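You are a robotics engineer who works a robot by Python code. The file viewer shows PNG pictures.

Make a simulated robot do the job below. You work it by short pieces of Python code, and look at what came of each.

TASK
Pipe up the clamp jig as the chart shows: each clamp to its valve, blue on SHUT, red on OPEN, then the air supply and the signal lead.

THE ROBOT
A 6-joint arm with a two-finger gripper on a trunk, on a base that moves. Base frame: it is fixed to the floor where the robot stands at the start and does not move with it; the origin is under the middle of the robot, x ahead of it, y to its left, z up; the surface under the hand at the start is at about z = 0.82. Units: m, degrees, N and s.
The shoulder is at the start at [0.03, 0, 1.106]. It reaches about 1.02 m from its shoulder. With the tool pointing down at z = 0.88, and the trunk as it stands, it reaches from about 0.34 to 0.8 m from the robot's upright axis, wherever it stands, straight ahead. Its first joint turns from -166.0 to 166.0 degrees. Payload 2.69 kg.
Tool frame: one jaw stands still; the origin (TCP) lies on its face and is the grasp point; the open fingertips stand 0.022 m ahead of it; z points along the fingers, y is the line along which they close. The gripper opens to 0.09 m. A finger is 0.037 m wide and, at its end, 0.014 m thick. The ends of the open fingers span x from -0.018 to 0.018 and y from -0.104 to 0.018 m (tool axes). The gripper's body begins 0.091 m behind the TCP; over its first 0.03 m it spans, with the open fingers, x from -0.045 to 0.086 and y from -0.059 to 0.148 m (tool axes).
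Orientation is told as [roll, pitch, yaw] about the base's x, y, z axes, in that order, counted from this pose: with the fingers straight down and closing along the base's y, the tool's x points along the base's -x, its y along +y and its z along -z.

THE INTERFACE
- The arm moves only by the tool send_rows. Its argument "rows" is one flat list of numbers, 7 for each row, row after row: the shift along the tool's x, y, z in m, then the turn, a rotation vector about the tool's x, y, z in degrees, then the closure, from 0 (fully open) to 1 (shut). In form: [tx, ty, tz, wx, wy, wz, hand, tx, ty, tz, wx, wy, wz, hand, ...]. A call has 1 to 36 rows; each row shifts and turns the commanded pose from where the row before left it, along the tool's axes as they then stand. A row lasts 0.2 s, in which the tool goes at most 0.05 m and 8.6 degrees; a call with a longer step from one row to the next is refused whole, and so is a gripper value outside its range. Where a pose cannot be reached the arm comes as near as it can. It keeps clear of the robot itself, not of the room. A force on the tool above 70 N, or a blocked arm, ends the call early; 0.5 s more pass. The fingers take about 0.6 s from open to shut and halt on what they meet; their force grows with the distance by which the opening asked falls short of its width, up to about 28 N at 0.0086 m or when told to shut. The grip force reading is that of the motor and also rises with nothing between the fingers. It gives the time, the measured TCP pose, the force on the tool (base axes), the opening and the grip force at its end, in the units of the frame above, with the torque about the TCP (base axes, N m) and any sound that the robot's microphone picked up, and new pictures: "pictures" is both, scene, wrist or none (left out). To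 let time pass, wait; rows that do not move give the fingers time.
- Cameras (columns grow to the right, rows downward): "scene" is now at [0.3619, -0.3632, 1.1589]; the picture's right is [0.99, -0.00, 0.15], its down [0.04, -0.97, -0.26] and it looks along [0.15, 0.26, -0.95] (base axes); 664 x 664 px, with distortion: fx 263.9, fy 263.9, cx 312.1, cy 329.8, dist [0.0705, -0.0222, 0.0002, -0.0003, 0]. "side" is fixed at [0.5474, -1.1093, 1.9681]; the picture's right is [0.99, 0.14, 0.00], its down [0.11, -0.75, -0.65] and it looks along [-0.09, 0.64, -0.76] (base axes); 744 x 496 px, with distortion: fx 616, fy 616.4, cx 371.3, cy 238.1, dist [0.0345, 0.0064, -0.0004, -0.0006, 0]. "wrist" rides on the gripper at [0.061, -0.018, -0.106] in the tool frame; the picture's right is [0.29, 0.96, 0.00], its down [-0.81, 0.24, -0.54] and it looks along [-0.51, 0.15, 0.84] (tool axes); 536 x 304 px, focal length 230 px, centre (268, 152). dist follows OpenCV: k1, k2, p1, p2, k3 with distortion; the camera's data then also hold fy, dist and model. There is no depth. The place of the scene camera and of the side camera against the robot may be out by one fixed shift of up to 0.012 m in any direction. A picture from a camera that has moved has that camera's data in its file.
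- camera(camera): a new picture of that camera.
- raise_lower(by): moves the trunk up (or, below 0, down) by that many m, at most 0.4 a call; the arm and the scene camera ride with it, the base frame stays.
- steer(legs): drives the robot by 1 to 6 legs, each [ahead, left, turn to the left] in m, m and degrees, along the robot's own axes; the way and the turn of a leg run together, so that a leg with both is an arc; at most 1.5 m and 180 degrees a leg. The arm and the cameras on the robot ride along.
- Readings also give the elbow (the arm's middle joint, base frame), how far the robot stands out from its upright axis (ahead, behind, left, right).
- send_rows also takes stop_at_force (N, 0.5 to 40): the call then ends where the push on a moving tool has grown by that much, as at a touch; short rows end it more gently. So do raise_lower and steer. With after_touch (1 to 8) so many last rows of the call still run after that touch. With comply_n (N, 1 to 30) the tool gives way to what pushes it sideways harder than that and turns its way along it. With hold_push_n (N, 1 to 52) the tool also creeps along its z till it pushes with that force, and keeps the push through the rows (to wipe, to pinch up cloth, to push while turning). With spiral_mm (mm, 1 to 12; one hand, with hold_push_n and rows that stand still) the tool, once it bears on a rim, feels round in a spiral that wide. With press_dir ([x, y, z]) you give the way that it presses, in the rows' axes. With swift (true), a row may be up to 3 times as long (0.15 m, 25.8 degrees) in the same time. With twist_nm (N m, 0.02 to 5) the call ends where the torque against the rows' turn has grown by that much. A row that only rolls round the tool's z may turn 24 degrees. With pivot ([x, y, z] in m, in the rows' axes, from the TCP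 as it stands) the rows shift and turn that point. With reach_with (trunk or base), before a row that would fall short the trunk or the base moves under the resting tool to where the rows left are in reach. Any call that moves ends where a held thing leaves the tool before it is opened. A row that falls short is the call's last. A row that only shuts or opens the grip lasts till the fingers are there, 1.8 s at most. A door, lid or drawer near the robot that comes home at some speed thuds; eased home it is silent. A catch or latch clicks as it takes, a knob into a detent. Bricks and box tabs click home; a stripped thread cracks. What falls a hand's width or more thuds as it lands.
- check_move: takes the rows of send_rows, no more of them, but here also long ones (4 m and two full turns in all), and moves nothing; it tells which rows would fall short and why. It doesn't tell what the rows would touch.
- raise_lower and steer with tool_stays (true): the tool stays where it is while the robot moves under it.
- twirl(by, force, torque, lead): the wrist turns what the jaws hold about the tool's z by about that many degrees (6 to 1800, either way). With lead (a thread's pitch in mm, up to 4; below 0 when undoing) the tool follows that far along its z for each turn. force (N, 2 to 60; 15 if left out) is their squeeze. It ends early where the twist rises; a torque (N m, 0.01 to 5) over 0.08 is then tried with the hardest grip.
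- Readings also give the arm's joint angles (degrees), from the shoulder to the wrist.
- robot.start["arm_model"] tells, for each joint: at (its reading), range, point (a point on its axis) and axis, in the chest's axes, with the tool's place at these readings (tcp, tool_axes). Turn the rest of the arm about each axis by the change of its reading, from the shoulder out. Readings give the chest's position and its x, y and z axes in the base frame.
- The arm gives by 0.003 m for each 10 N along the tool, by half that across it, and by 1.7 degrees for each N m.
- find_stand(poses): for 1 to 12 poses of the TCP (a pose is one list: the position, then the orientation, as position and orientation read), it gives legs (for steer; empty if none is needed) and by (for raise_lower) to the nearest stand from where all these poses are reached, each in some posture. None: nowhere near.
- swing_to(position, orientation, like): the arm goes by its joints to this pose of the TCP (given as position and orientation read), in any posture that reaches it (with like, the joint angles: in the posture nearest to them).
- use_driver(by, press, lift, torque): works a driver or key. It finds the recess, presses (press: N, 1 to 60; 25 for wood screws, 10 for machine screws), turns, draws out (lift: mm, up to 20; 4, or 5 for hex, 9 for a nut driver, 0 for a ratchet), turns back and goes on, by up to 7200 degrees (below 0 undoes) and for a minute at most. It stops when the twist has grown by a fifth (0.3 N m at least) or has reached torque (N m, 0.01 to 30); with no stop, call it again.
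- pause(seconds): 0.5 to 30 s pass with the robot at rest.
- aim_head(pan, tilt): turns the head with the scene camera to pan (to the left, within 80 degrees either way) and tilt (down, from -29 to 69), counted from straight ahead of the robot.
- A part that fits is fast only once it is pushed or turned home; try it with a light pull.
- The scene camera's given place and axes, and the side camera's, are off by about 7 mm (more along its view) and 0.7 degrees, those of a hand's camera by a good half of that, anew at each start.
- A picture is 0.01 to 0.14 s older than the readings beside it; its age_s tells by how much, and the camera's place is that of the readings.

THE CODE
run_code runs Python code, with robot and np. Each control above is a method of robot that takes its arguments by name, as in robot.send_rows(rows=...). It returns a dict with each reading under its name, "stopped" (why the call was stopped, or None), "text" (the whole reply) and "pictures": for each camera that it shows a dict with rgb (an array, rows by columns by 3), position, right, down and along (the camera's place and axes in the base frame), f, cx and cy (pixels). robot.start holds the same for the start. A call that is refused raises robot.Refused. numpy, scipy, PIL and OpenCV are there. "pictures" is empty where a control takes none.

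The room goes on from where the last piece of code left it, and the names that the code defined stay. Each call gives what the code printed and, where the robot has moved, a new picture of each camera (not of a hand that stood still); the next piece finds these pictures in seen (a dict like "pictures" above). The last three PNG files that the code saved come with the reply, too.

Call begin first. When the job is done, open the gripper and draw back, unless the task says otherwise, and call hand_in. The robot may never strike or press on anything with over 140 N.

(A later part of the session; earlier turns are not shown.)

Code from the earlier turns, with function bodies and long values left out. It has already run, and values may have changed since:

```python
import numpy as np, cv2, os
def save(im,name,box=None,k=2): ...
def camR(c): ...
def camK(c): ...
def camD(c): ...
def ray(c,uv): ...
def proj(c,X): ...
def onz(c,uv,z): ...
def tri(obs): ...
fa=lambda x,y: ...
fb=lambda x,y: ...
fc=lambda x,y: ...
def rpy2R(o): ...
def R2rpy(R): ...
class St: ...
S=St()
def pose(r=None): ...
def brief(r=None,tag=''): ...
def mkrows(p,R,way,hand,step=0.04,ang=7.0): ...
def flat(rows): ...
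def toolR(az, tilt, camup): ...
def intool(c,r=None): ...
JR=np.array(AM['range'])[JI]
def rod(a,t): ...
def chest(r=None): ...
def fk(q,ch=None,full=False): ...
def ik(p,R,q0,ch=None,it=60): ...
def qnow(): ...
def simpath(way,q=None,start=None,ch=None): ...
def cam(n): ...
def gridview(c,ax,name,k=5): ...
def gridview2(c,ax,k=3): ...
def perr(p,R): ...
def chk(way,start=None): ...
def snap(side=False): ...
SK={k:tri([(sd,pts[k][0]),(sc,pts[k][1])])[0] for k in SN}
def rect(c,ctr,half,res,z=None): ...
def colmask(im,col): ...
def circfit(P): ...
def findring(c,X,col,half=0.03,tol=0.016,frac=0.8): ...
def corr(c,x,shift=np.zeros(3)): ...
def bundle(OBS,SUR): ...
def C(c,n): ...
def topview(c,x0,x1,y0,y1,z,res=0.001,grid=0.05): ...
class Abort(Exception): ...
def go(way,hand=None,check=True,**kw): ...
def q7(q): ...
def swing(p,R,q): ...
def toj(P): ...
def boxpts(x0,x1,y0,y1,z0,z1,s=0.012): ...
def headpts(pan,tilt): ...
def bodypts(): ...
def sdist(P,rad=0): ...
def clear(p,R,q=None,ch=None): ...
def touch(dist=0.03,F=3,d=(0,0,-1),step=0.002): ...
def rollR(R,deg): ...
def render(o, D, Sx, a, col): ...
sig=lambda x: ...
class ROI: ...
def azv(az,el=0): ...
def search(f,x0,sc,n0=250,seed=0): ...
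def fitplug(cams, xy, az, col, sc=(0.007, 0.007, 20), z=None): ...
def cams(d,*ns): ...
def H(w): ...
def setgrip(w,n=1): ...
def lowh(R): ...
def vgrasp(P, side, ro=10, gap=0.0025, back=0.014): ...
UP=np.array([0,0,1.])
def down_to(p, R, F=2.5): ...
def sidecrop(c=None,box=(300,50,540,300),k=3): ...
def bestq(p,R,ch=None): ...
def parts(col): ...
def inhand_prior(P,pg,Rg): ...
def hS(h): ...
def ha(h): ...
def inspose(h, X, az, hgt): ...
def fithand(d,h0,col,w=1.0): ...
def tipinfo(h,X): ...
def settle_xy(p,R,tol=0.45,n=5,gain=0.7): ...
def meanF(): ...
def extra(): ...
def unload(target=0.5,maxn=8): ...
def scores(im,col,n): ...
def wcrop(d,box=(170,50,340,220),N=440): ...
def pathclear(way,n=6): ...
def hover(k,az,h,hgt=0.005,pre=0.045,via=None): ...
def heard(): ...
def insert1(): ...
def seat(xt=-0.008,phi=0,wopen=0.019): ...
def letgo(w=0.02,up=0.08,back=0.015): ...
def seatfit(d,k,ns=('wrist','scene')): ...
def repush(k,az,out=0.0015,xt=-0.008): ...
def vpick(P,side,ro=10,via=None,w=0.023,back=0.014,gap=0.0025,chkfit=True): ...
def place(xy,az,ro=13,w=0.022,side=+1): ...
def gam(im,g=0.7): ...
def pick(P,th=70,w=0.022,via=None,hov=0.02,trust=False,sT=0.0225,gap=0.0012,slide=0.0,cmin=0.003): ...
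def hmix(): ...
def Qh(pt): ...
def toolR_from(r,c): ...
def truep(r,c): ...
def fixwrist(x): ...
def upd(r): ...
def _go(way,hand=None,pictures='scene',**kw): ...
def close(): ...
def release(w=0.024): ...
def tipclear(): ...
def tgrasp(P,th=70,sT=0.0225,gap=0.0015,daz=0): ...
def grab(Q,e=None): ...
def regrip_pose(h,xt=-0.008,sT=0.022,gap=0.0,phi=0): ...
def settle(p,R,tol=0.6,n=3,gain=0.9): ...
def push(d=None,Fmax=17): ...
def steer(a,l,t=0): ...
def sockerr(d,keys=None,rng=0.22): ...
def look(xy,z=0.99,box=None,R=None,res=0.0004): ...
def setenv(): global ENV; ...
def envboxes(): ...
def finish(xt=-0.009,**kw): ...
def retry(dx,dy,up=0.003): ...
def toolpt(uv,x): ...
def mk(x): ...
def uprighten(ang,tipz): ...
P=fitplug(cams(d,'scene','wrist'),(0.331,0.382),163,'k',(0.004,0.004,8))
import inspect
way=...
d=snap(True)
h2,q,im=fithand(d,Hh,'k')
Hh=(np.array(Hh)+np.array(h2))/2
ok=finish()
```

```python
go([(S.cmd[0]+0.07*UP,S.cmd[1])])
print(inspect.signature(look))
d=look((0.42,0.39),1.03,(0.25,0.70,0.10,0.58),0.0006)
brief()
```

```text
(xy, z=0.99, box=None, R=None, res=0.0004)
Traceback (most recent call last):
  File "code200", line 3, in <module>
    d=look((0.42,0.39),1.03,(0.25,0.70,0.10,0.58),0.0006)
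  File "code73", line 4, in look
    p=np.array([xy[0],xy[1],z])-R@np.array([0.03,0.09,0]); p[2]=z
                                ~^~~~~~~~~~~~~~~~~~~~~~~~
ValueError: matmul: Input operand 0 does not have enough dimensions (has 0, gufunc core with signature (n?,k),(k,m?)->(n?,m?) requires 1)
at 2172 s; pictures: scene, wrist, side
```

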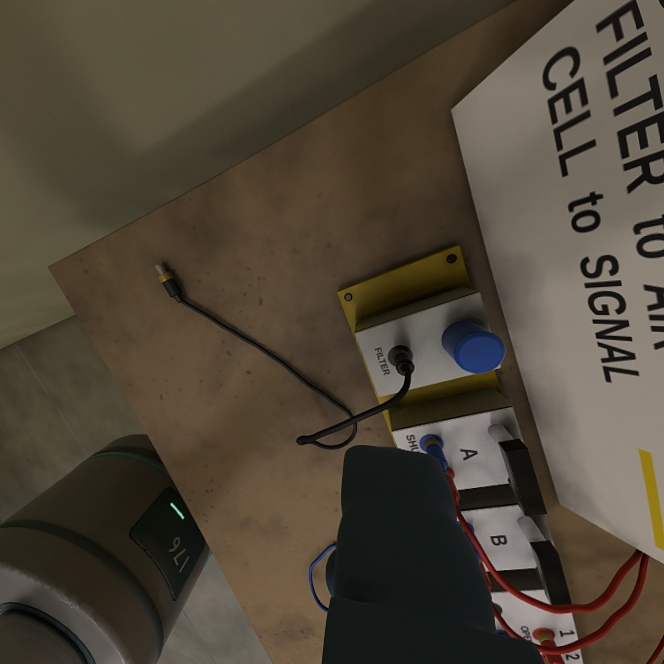

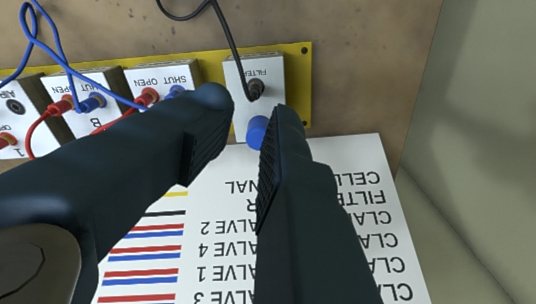

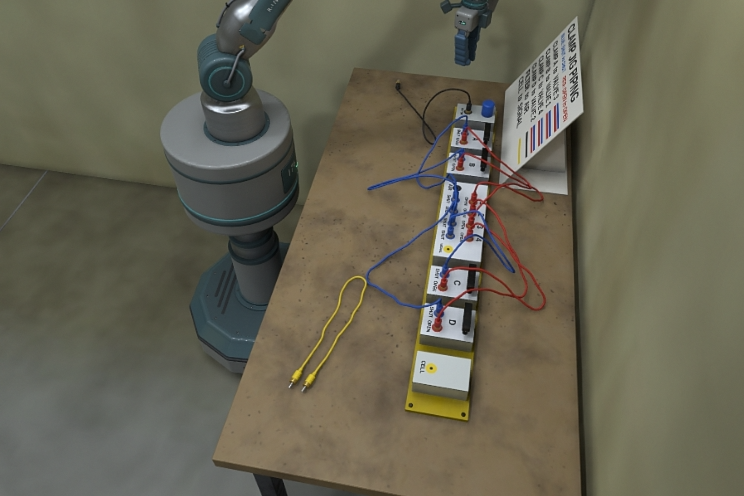

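```python
d=look((0.41,0.44),1.02,box=(0.25,0.70,0.10,0.58),res=0.0006)
brief()
```

```text
t 2174.0 p [0.43974, 0.34752, 1.02007] o [-0.017, -0.119, 0.143] F [-0.3, 0.5, 0.1] w 0.0199 g 0.1 q [-27.6, 20.0, 0.0, 110.7, -0.1, 49.1, 28.2] 
   >> mean force: [0.0, 0.11, -0.3] | joints allow a turn about the tool's z of: [140.0, -200.0]
at 2174 s; pictures: scene, wrist, side, c.png
```

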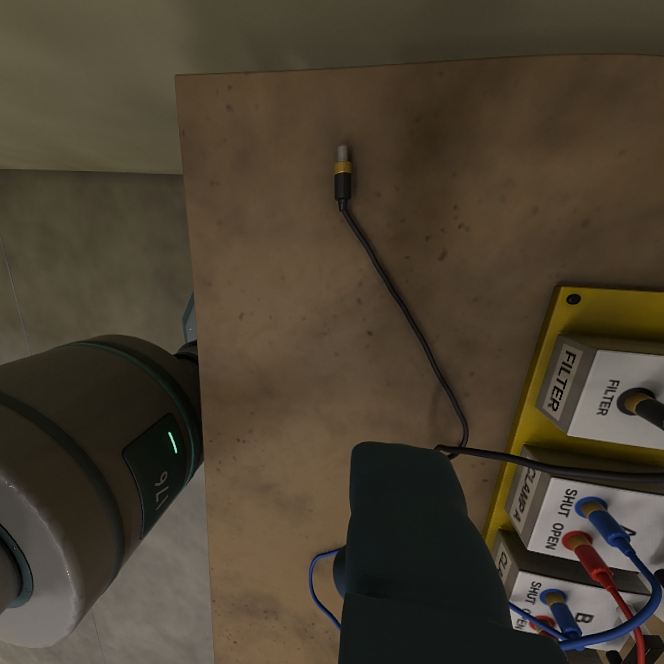

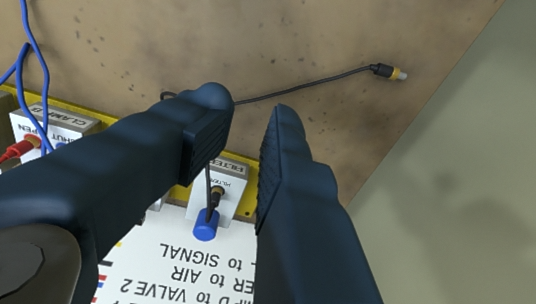

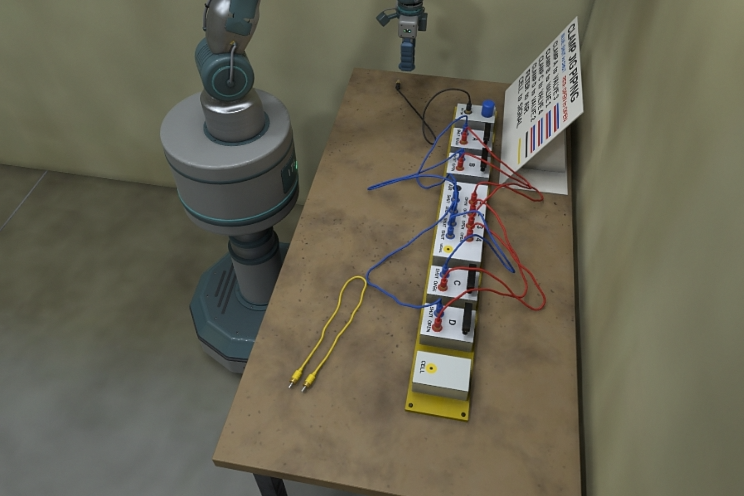

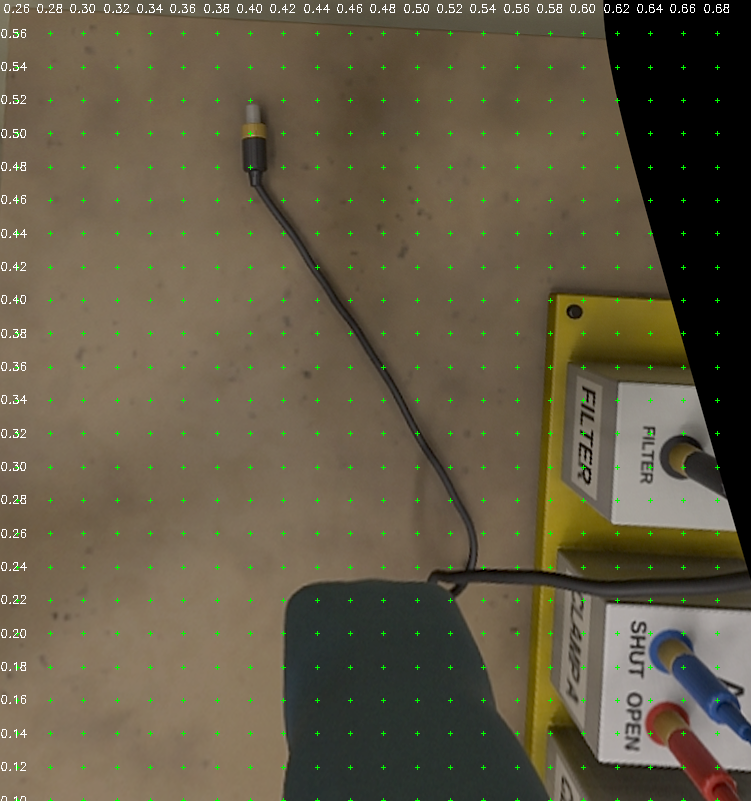

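```python
P=fitplug(cams(d,'scene','wrist'),(0.403,0.49),92,'k',(0.004,0.004,8))
print({k:v for k,v in P.items() if k!='img'})
save(P['img'],'a.png')
```

```text
{'S': array([0.402 , 0.5034, 0.8279]), 'a': array([-0.0489,  0.9988,  0.    ]), 'az': np.float64(92.80252053526671), 'mid': array([0.4027, 0.4894]), 'col': 'k', 'q': [0.55, 0.53]}
at 2174 s; pictures: a.png
```

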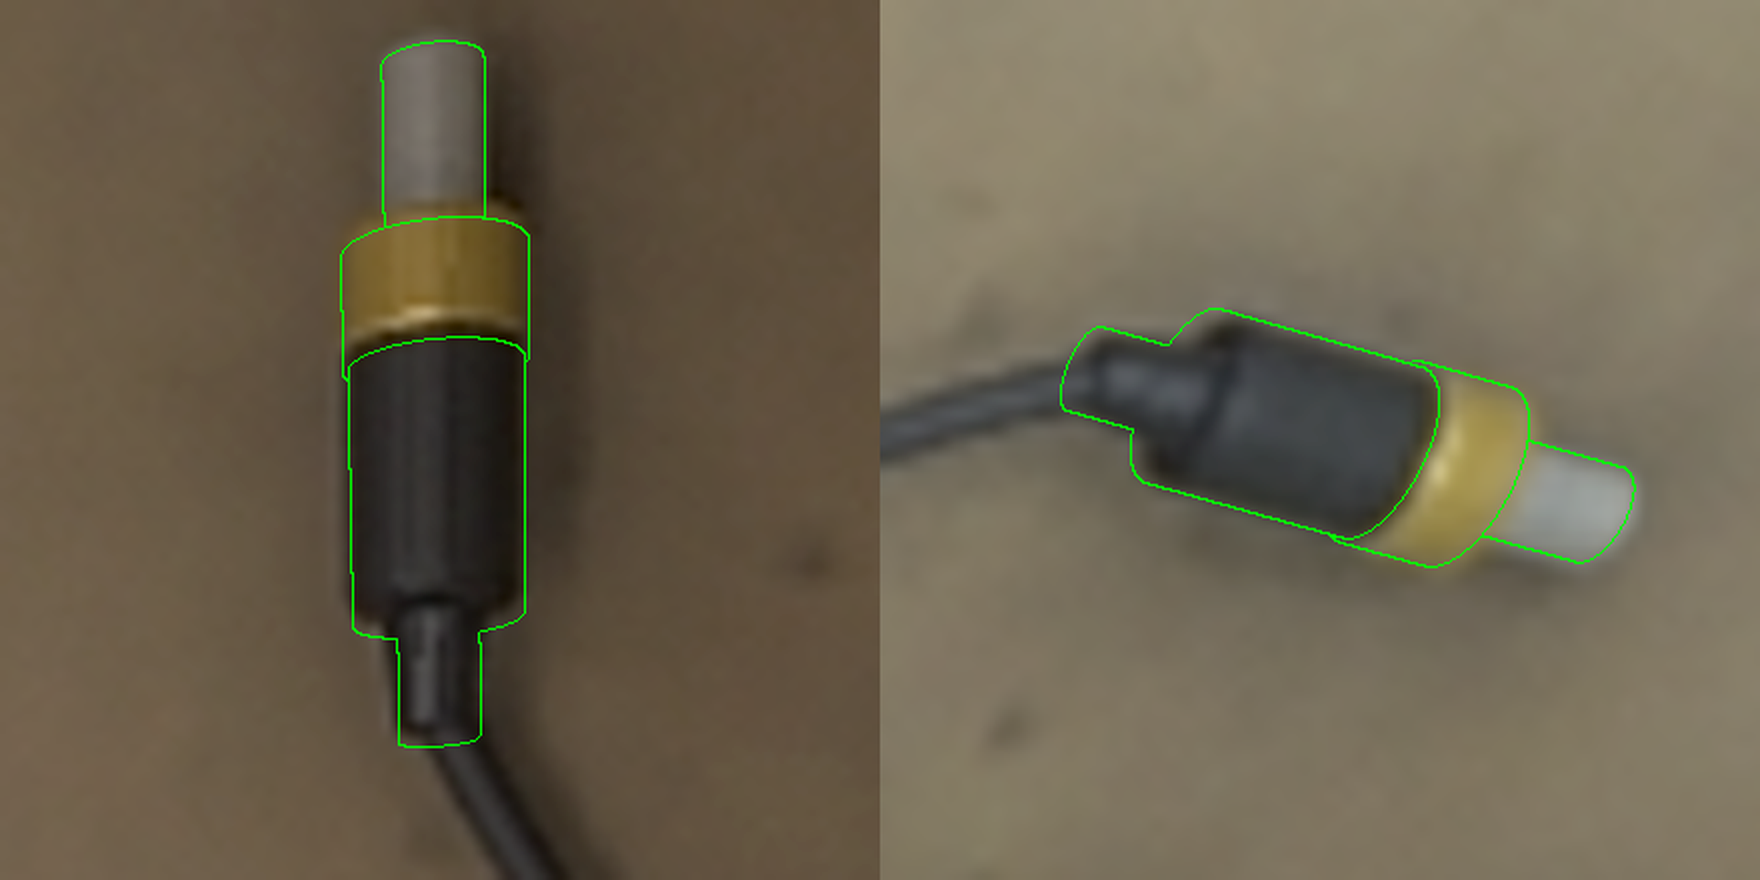

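```python
p,R=tgrasp(P,62,0.0225,0.0012)
print(p,clear(p,R,bestq(p,R)),bestq(p,R))
via=[([0.41,0.44,1.0],toolR(P['az'],25,True))]
print(simpath(via+[(p+0.08*UP,R),(p,R)]))
```

```text
[0.4111 0.4833 0.8434] (0.0236, 'table') [-19.8666  52.7643 118.8222 103.2176  59.9537   9.2246]
{'margin': np.float64(24.1), 'err': np.float64(0.0), 'jump': np.float64(8.6), 'qs': [array([-28.,  21., 117.,  40.,  37.,  84.]), array([-20.,  41., 122.,  99.,  58.,  18.]), array([-20.,  53., 119., 103.,  60.,   9.])]}
at 2174 s; pictures: none, as the robot has not moved
```

```python
upd(robot.aim_head(pan=70,tilt=20))
Hh=pick(P,th=62,w=0.022,via=via)
print(Hh); brief()
```

```text
pick [0.4111 0.4833 0.8434] clear (0.0236, 'table')
refit [ 0.6 -0.2  0. ] 0.6 [0.69]
down: dz 0.3 xy err [0.9 0.1] F [0.1, 0.6, 3.0] True
width 0.013 28.2 prior [-0.0042 -0.0069  0.0256 62.1986  0.    ] fit [-0.0041 -0.0068  0.0255 62.6387 -2.5139] 0.73
[-0.0042 -0.0068  0.0255 62.4186 -2.5139]
 t 2191.4 p [0.41161, 0.48312, 0.86292] o [0.555, 62.091, -86.31] F [0.0, -0.4, 0.0] w 0.013 g 28.2 q [-20.1, 49.7, 0.0, 120.2, 102.3, 59.5, 10.7] 
   >> mean force: [-0.1, -0.61, 0.09] | joints allow a turn about the tool's z of: [160.0, -180.0]
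at 2191 s; pictures: scene, wrist, side, a.png
```

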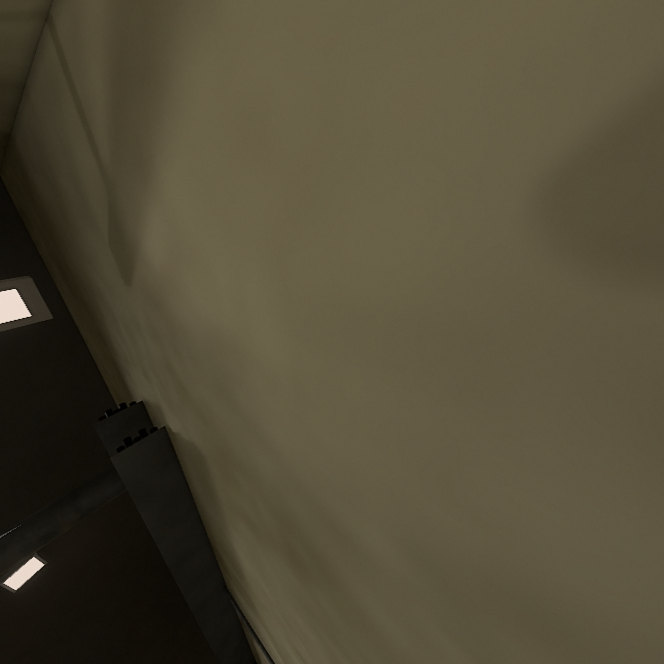

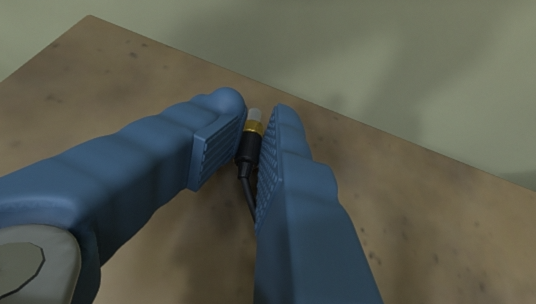

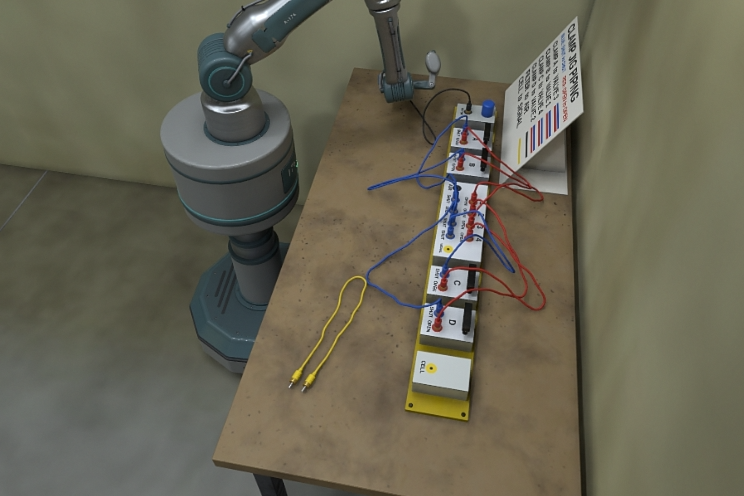

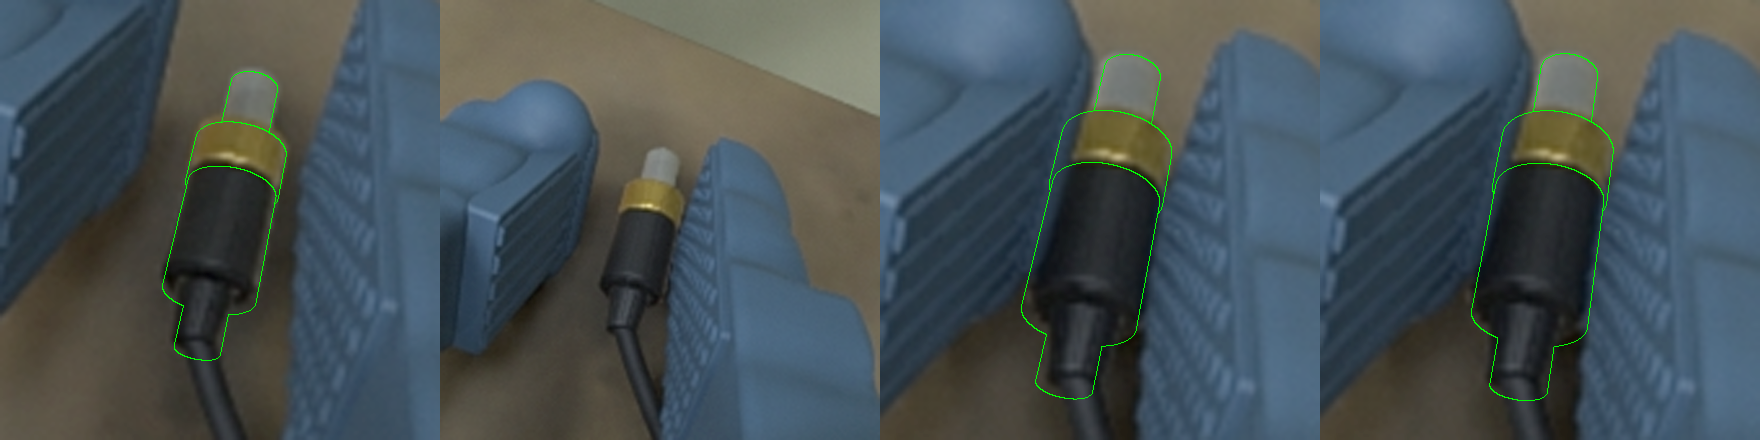

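```python
way=[(S.cmd[0]+0.07*UP,S.cmd[1]),([0.40,0.42,1.0],toolR(P['az'],25,True)),([0.38,0.33,1.03],toolR(-90,0,False)),([0.37,0.24,1.03],toolR(-90,15,False))]
print(simpath(way),pathclear(way))
go(way,step=0.02,stop_at_force=None) if False else go(way,step=0.02)
brief()
d=snap(True)
save(d['side']['rgb'],'a.png',(330,20,560,240),4) if 'side' in d else print(d.keys())
```

```text
{'margin': np.float64(22.2), 'err': np.float64(0.0), 'jump': np.float64(8.1), 'qs': [array([-20.,  40., 123.,  98.,  58.,  20.]), array([-26.,  19., 120.,  41.,  37.,  82.]), array([-29.,  12., 121.,   0.,  47., 119.]), array([-26.,  10., 125., -17.,  53., 128.])]} (0.0258, 'table')
 t 2196.0 p [0.36983, 0.23869, 1.03053] o [0.19, -15.112, -89.822] F [-1.0, 1.0, 0.1] w 0.013 g 28.2 q [-26.6, 10.0, 0.0, 125.0, -17.1, 52.9, 128.3] 
   >> joints allow a turn about the tool's z of: [40.0, -300.0]
at 2196 s; pictures: scene, wrist, side, a.png
```

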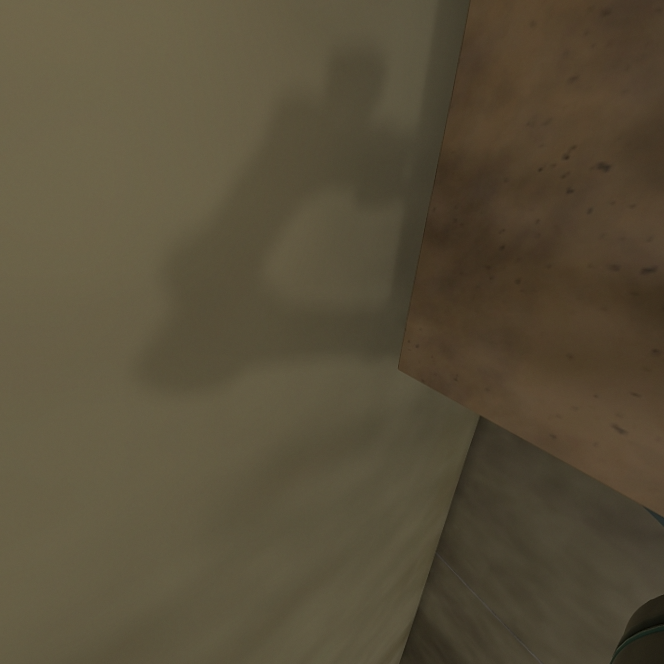

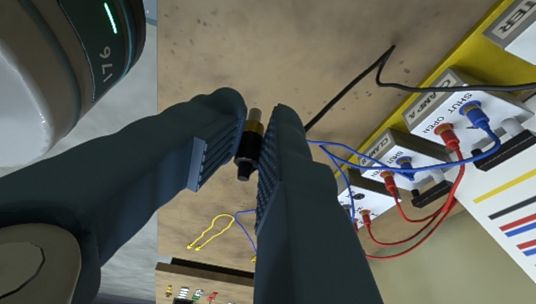

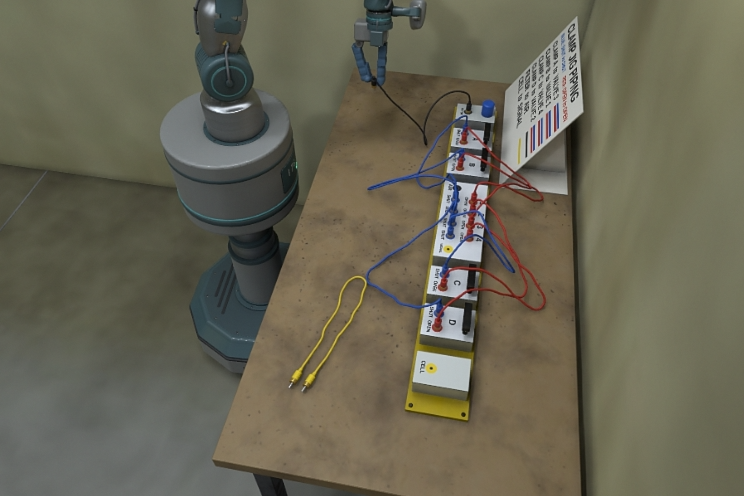

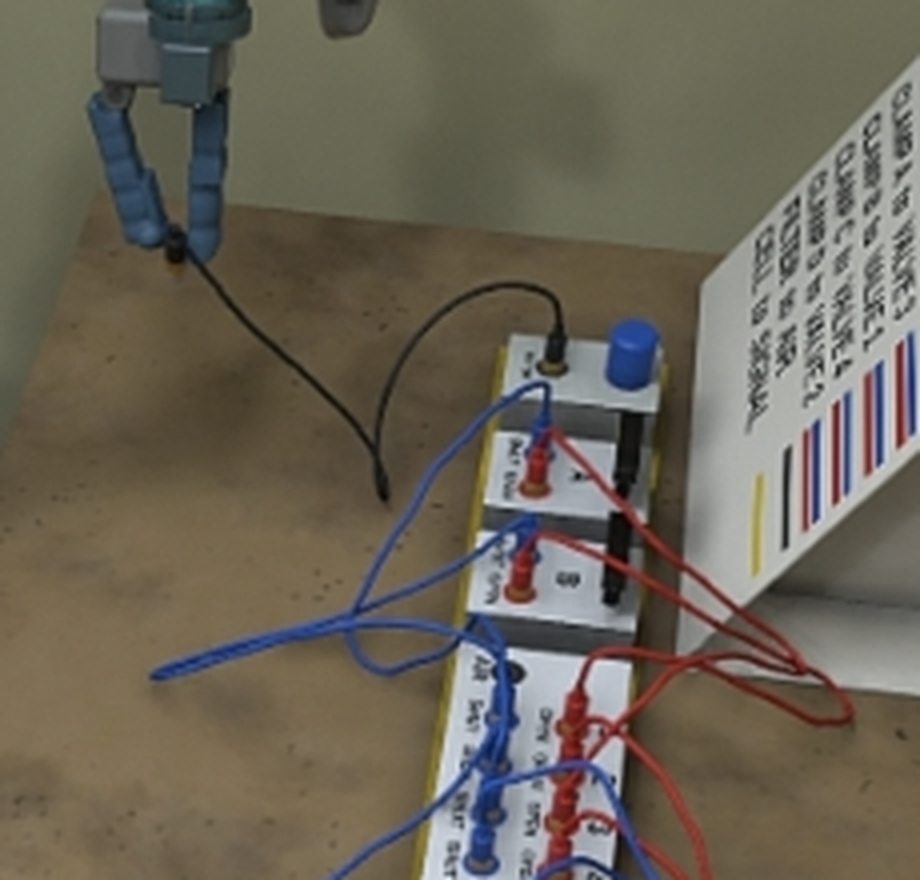

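```python
way=[([0.45,0.11,1.045],toolR(-90,20,False)),([0.57,0.05,1.03],toolR(-92,27.6,False))]
print(simpath(way),pathclear(way))
go(way,step=0.015)
brief()
d=snap(True); dA=d
print(sockerr(d))
save(d['side']['rgb'],'a.png',(350,60,560,260),5)
save(d['wrist']['rgb'],'b.png',None,2.5)
```

```text
{'margin': np.float64(22.5), 'err': np.float64(0.0), 'jump': np.float64(3.4), 'qs': [array([ -8.,  15., 117., -24.,  54., 115.]), array([ -3.,  31.,  96., -32.,  60., 114.])]} (0.0909, 'plugBo')
 t 2201.6 p [0.57095, 0.04978, 1.03002] o [0.3, -27.517, -91.912] F [0.4, -0.1, 0.3] w 0.013 g 27.8 q [-3.8, 30.3, 0.0, 96.5, -32.0, 60.2, 114.3] 
   >> joints allow a turn about the tool's z of: [50.0, -280.0]
{'wrist': [], 'scene': []}
at 2202 s; pictures: scene, wrist, side, a.png, b.png
```

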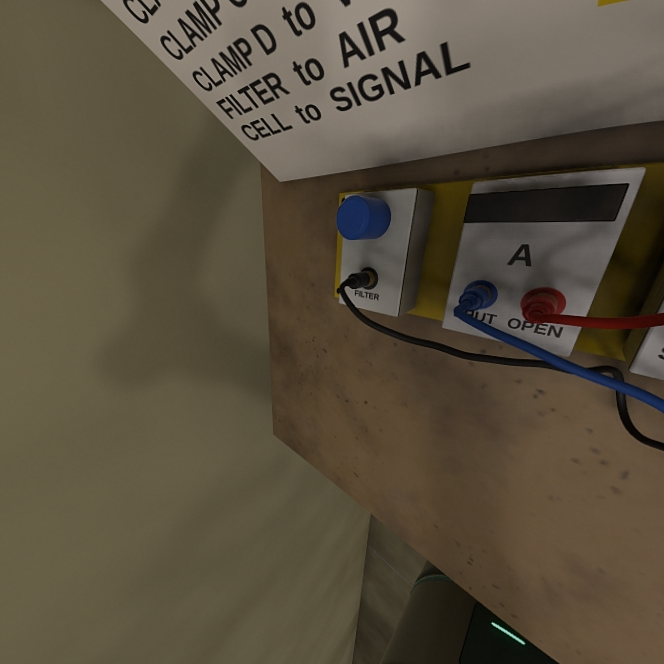

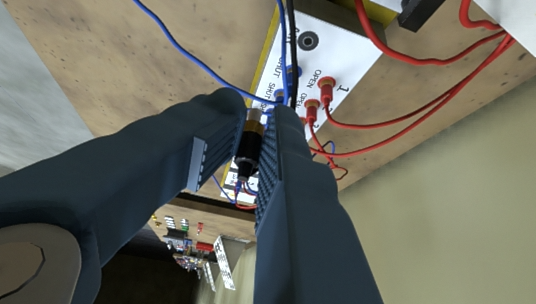

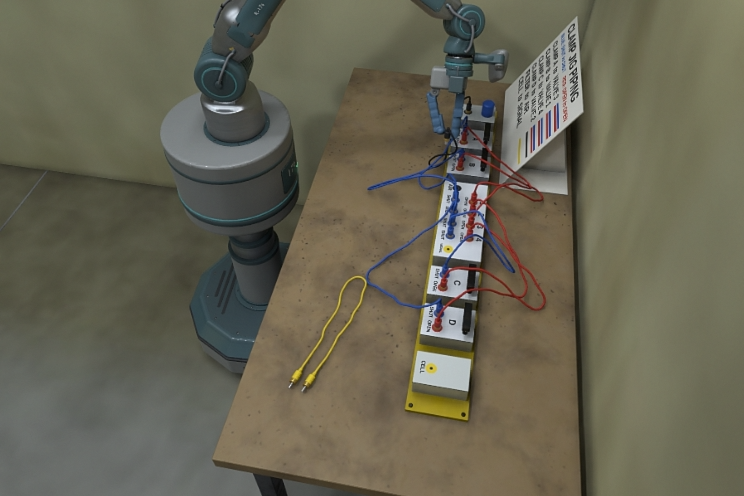

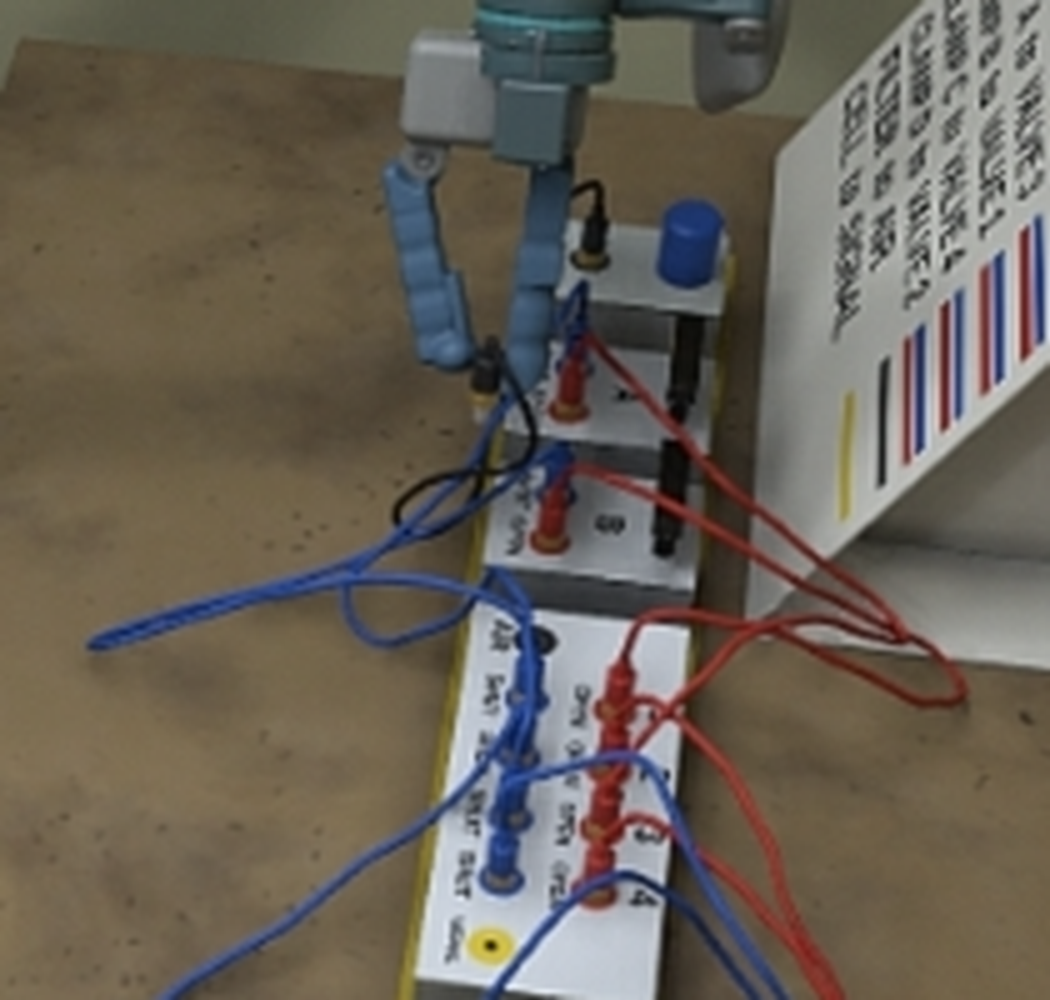

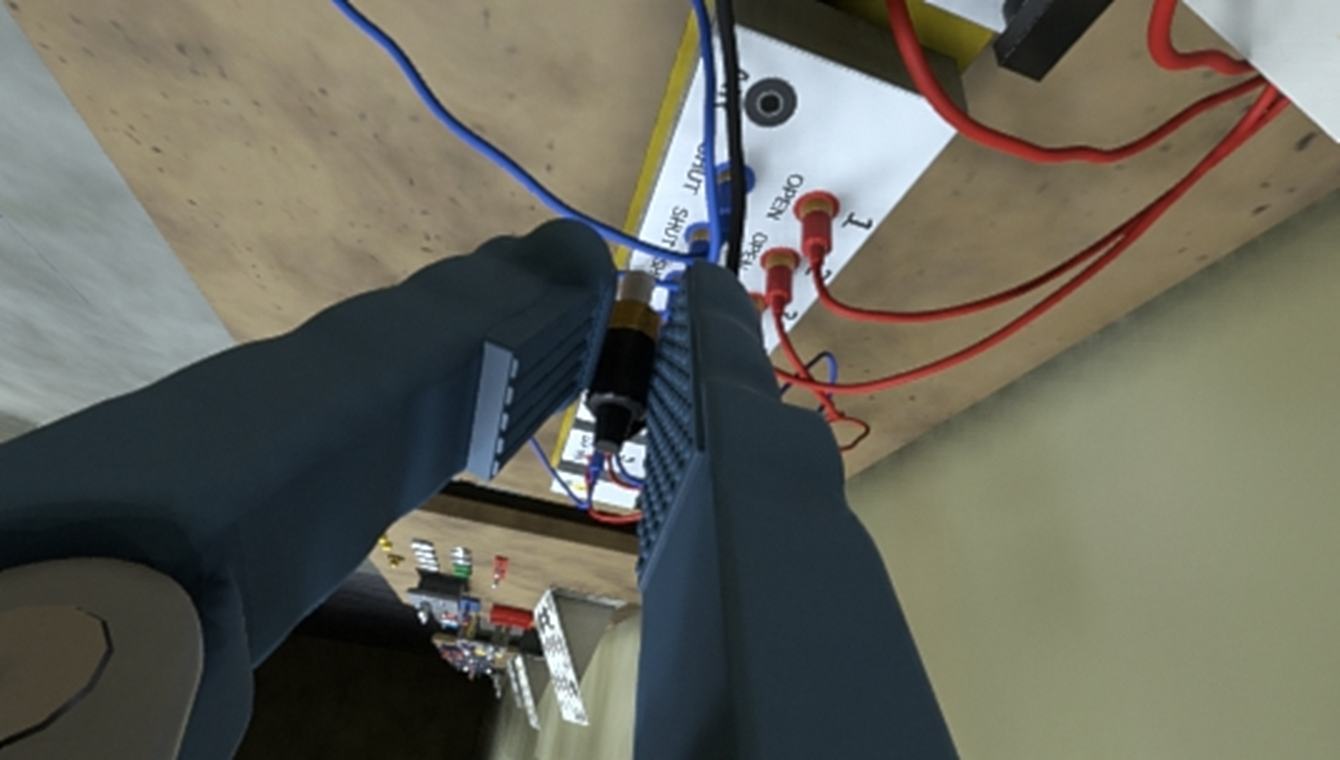

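```python
way=[([0.645,0.035,1.03],toolR(-92,27.6,False))]
print(simpath(way),pathclear(way))
go(way,step=0.01)
brief()
d=snap(True); dB=d
print(sockerr(d))
save(d['side']['rgb'],'a.png',(380,80,560,260),5)
save(d['wrist']['rgb'],'b.png',None,2.5)
```

```text
{'margin': np.float64(48.7), 'err': np.float64(0.0), 'jump': np.float64(4.7), 'qs': [array([ -2.,  40.,  79., -30.,  66., 108.])]} (0.0851, 'barB')
 t 2204.3 p [0.64659, 0.03339, 1.03037] o [0.285, -27.49, -91.963] F [0.4, -0.5, -0.3] w 0.013 g 28.1 q [-1.8, 39.8, 0.0, 79.3, -30.3, 65.9, 108.3] 
   >> joints allow a turn about the tool's z of: [60.0, -280.0]
{'wrist': [], 'scene': []}
at 2205 s; pictures: scene, wrist, side, a.png, b.png
```

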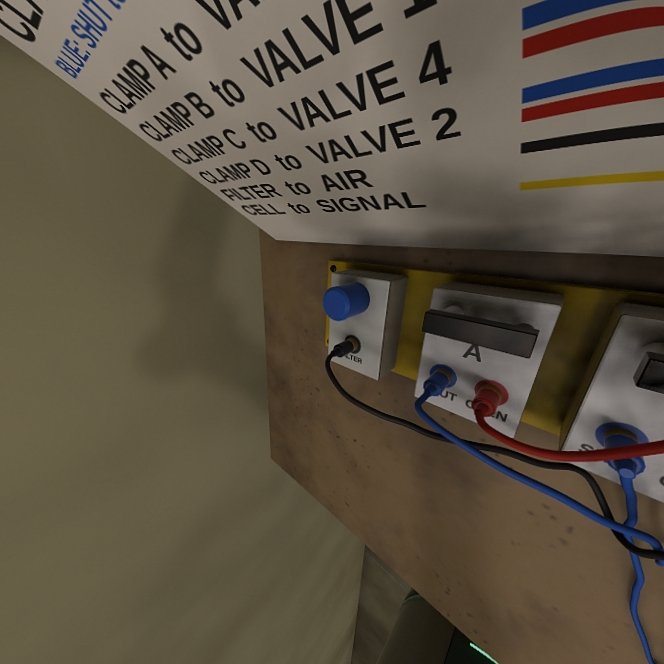

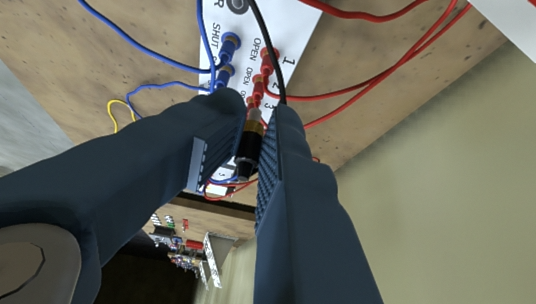

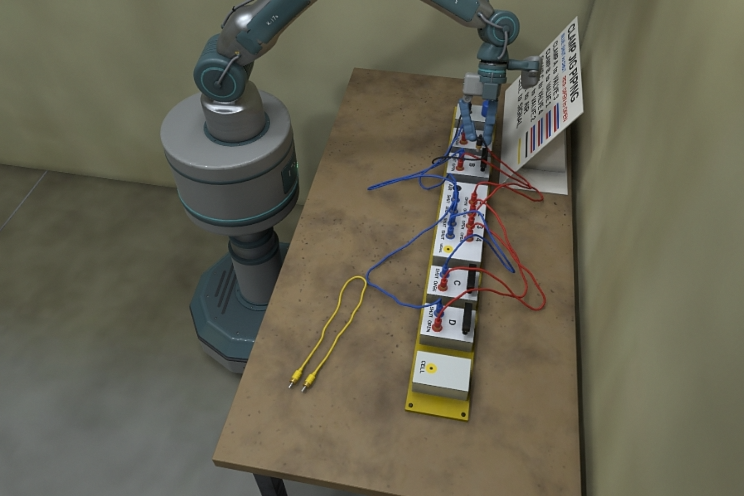

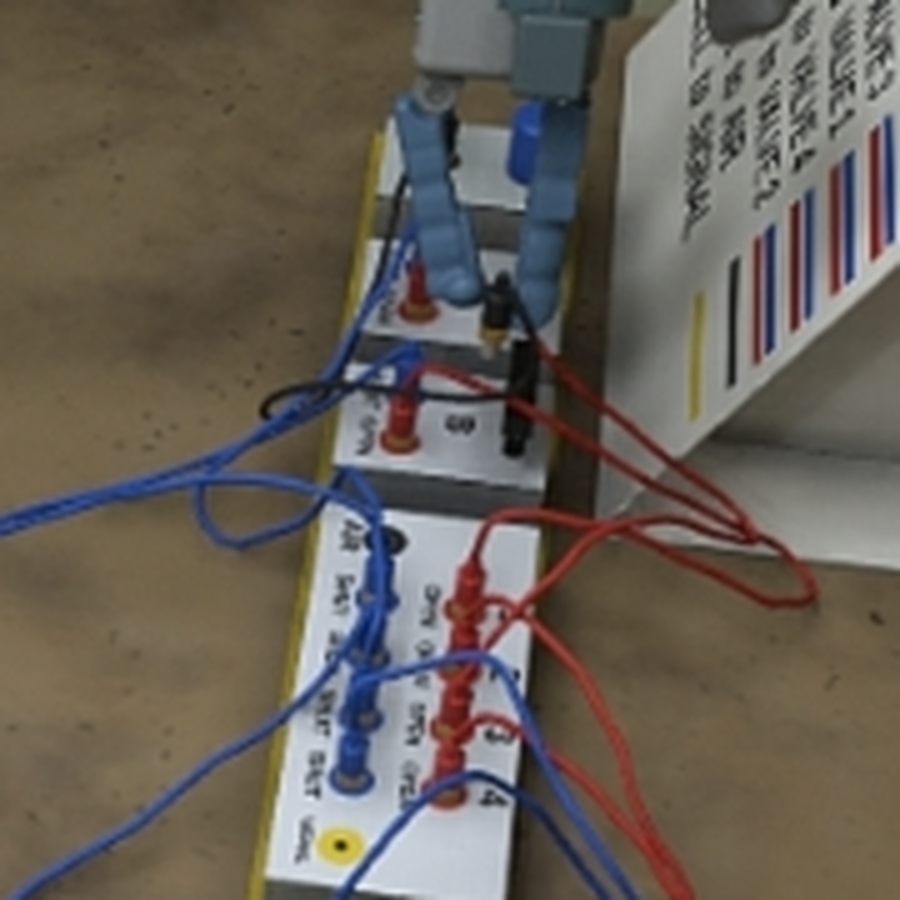

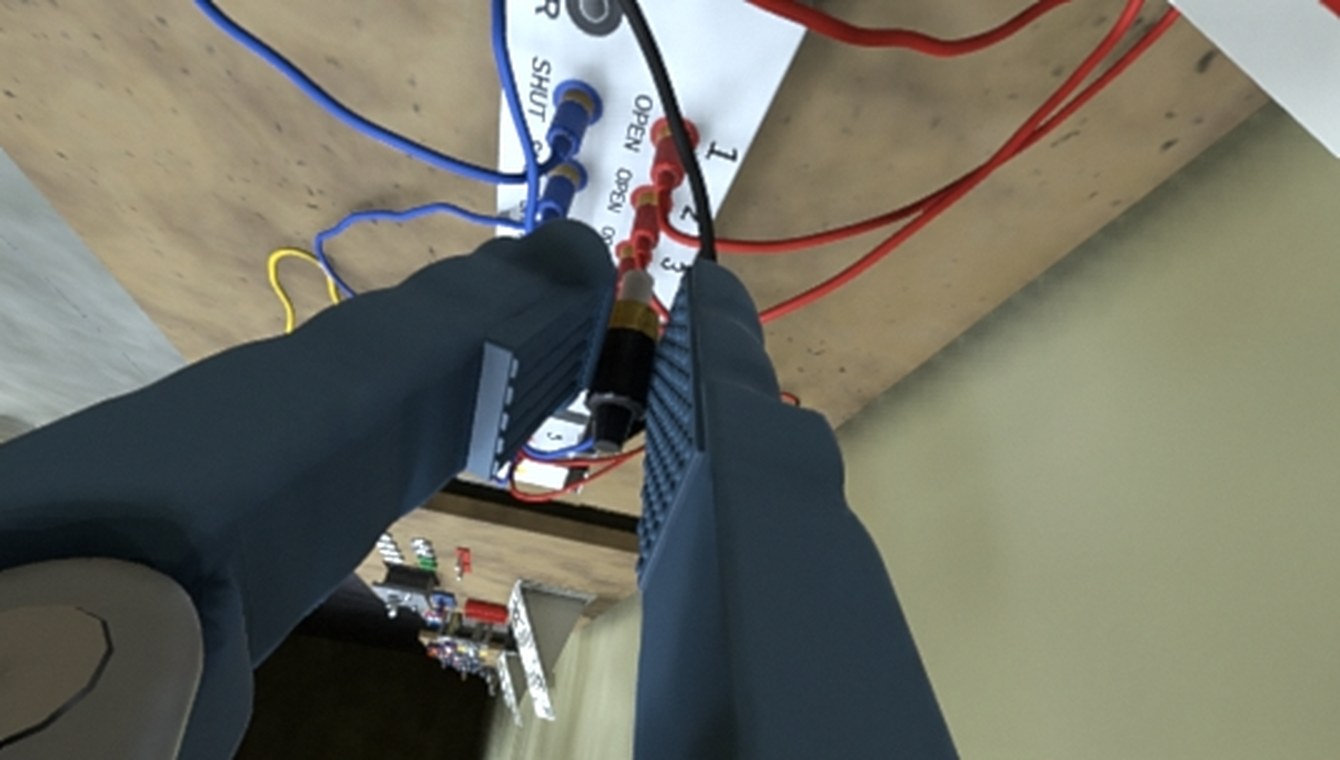

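```python
way=[([0.64,0.035,1.035],toolR(-125,22,False)),([0.64,0.035,1.035],toolR(-158,20,False))]
print(simpath(way),pathclear(way),JR[-1])
go(way,step=0.01,ang=5)
brief()
d=snap(True); dC=d
save(d['side']['rgb'],'a.png',(380,80,560,260),5)
save(d['wrist']['rgb'],'b.png',None,2.5)
```

```text
{'margin': np.float64(17.0), 'err': np.float64(0.0), 'jump': np.float64(3.0), 'qs': [array([  2.,  46.,  66., -18.,  81., 129.]), array([  5.,  50.,  57.,  -9.,  90., 155.])]} (0.0739, 'chart') [-172.  172.]
 t 2208.7 p [0.63967, 0.03421, 1.03729] o [-0.068, -19.942, -157.642] F [-0.2, 0.7, -0.8] w 0.013 g 28.3 q [4.8, 49.5, 0.0, 58.0, -8.7, 90.3, 154.9] 
   >> joints allow a turn about the tool's z of: [10.0, -320.0]
at 2209 s; pictures: scene, wrist, side, a.png, b.png
```

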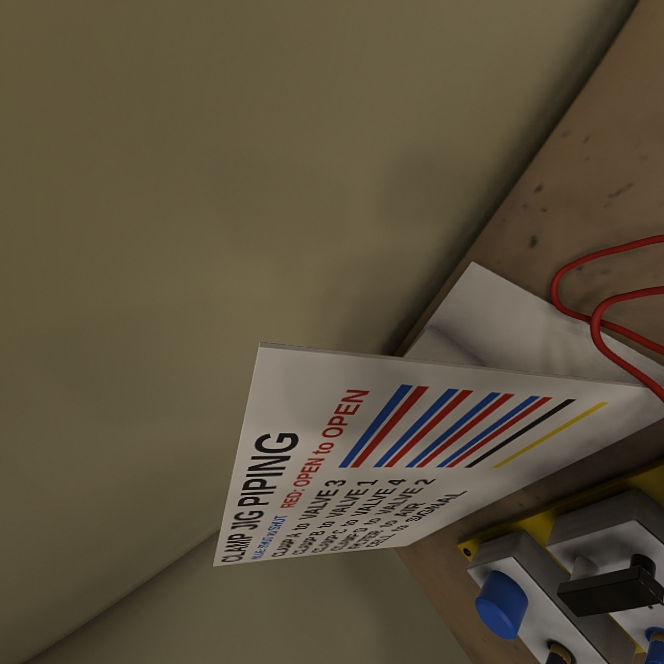

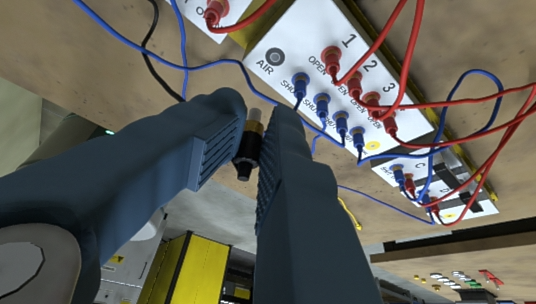

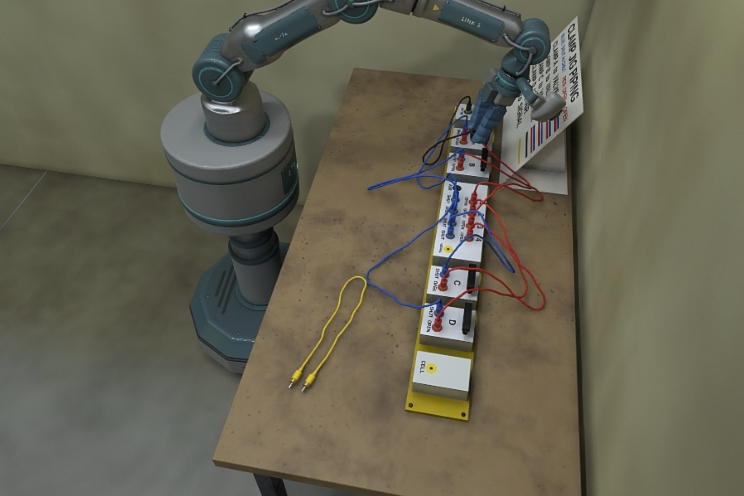

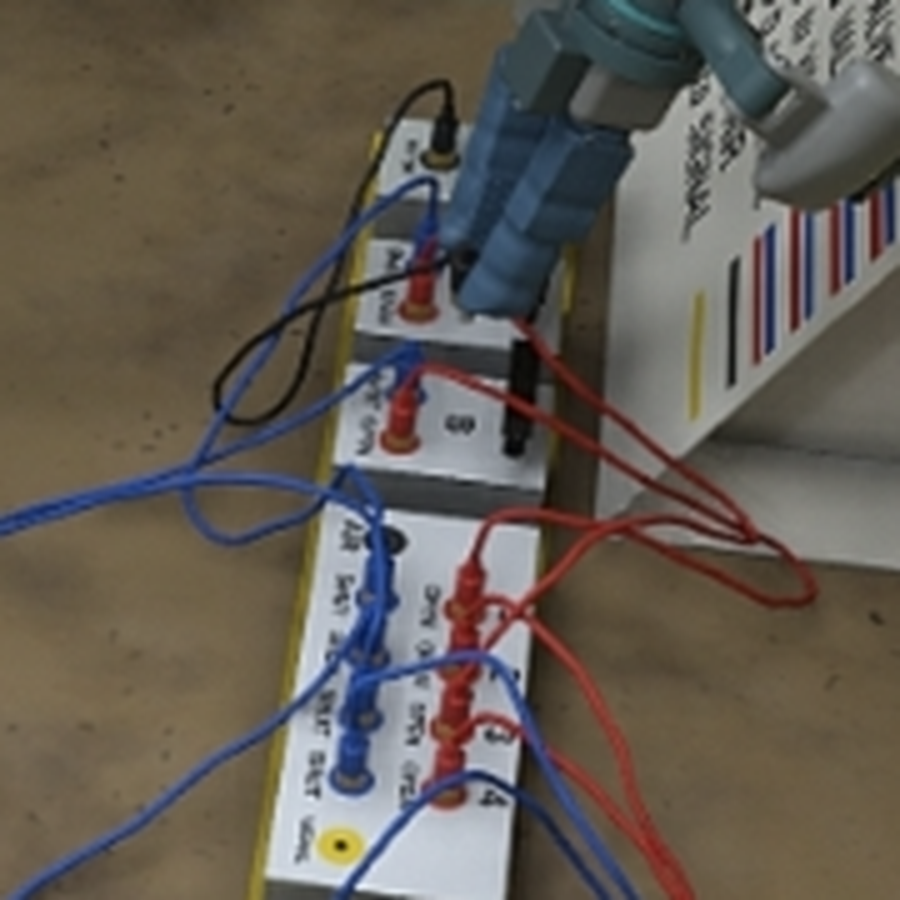

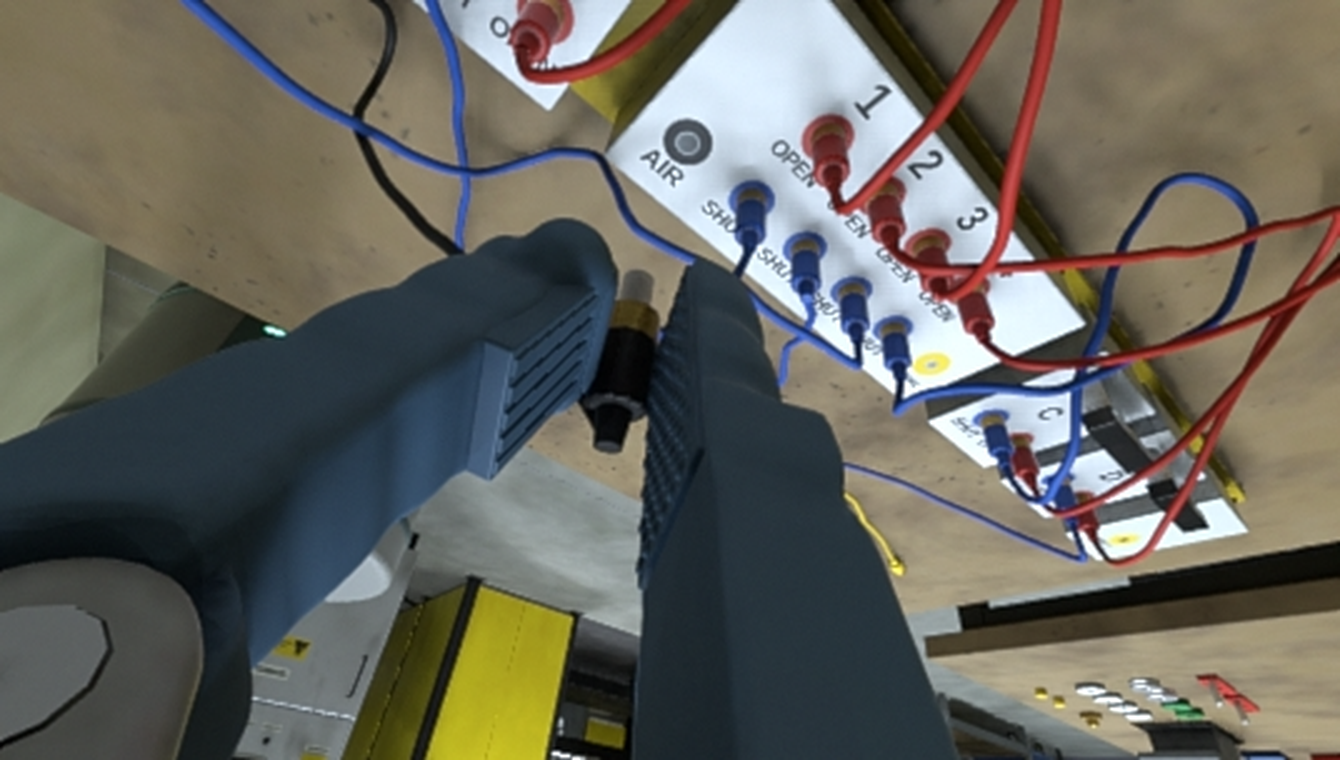

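```python
for az in (-95,-120,-135,-150,-158):
    p,R=inspose(Hh,SK['AIR'],az,-0.007); q=bestq(p,R); print(az,p,clear(p,R,q),q.round(0))
```

```text
-95 [0.6089 0.0294 0.8985] (0.0313, 'barB') [ -1.  46.  92. -37.  50. 124.]
-120 [0.6145 0.025  0.8985] (0.0192, 'chart') [  0.  52.  79. -28.  64. 137.]
-135 [0.6168 0.0213 0.8985] (0.0068, 'chart') [  2.  55.  72. -22.  72. 145.]
-150 [0.618  0.0171 0.8985] (0.0236, 'chart') [  4.  58.  66. -17.  79. 154.]
-158 [0.6182 0.0148 0.8985] (0.0361, 'chart') [  5.  60.  63. -14.  82. 159.]
at 2209 s; pictures: none, as the robot has not moved
```

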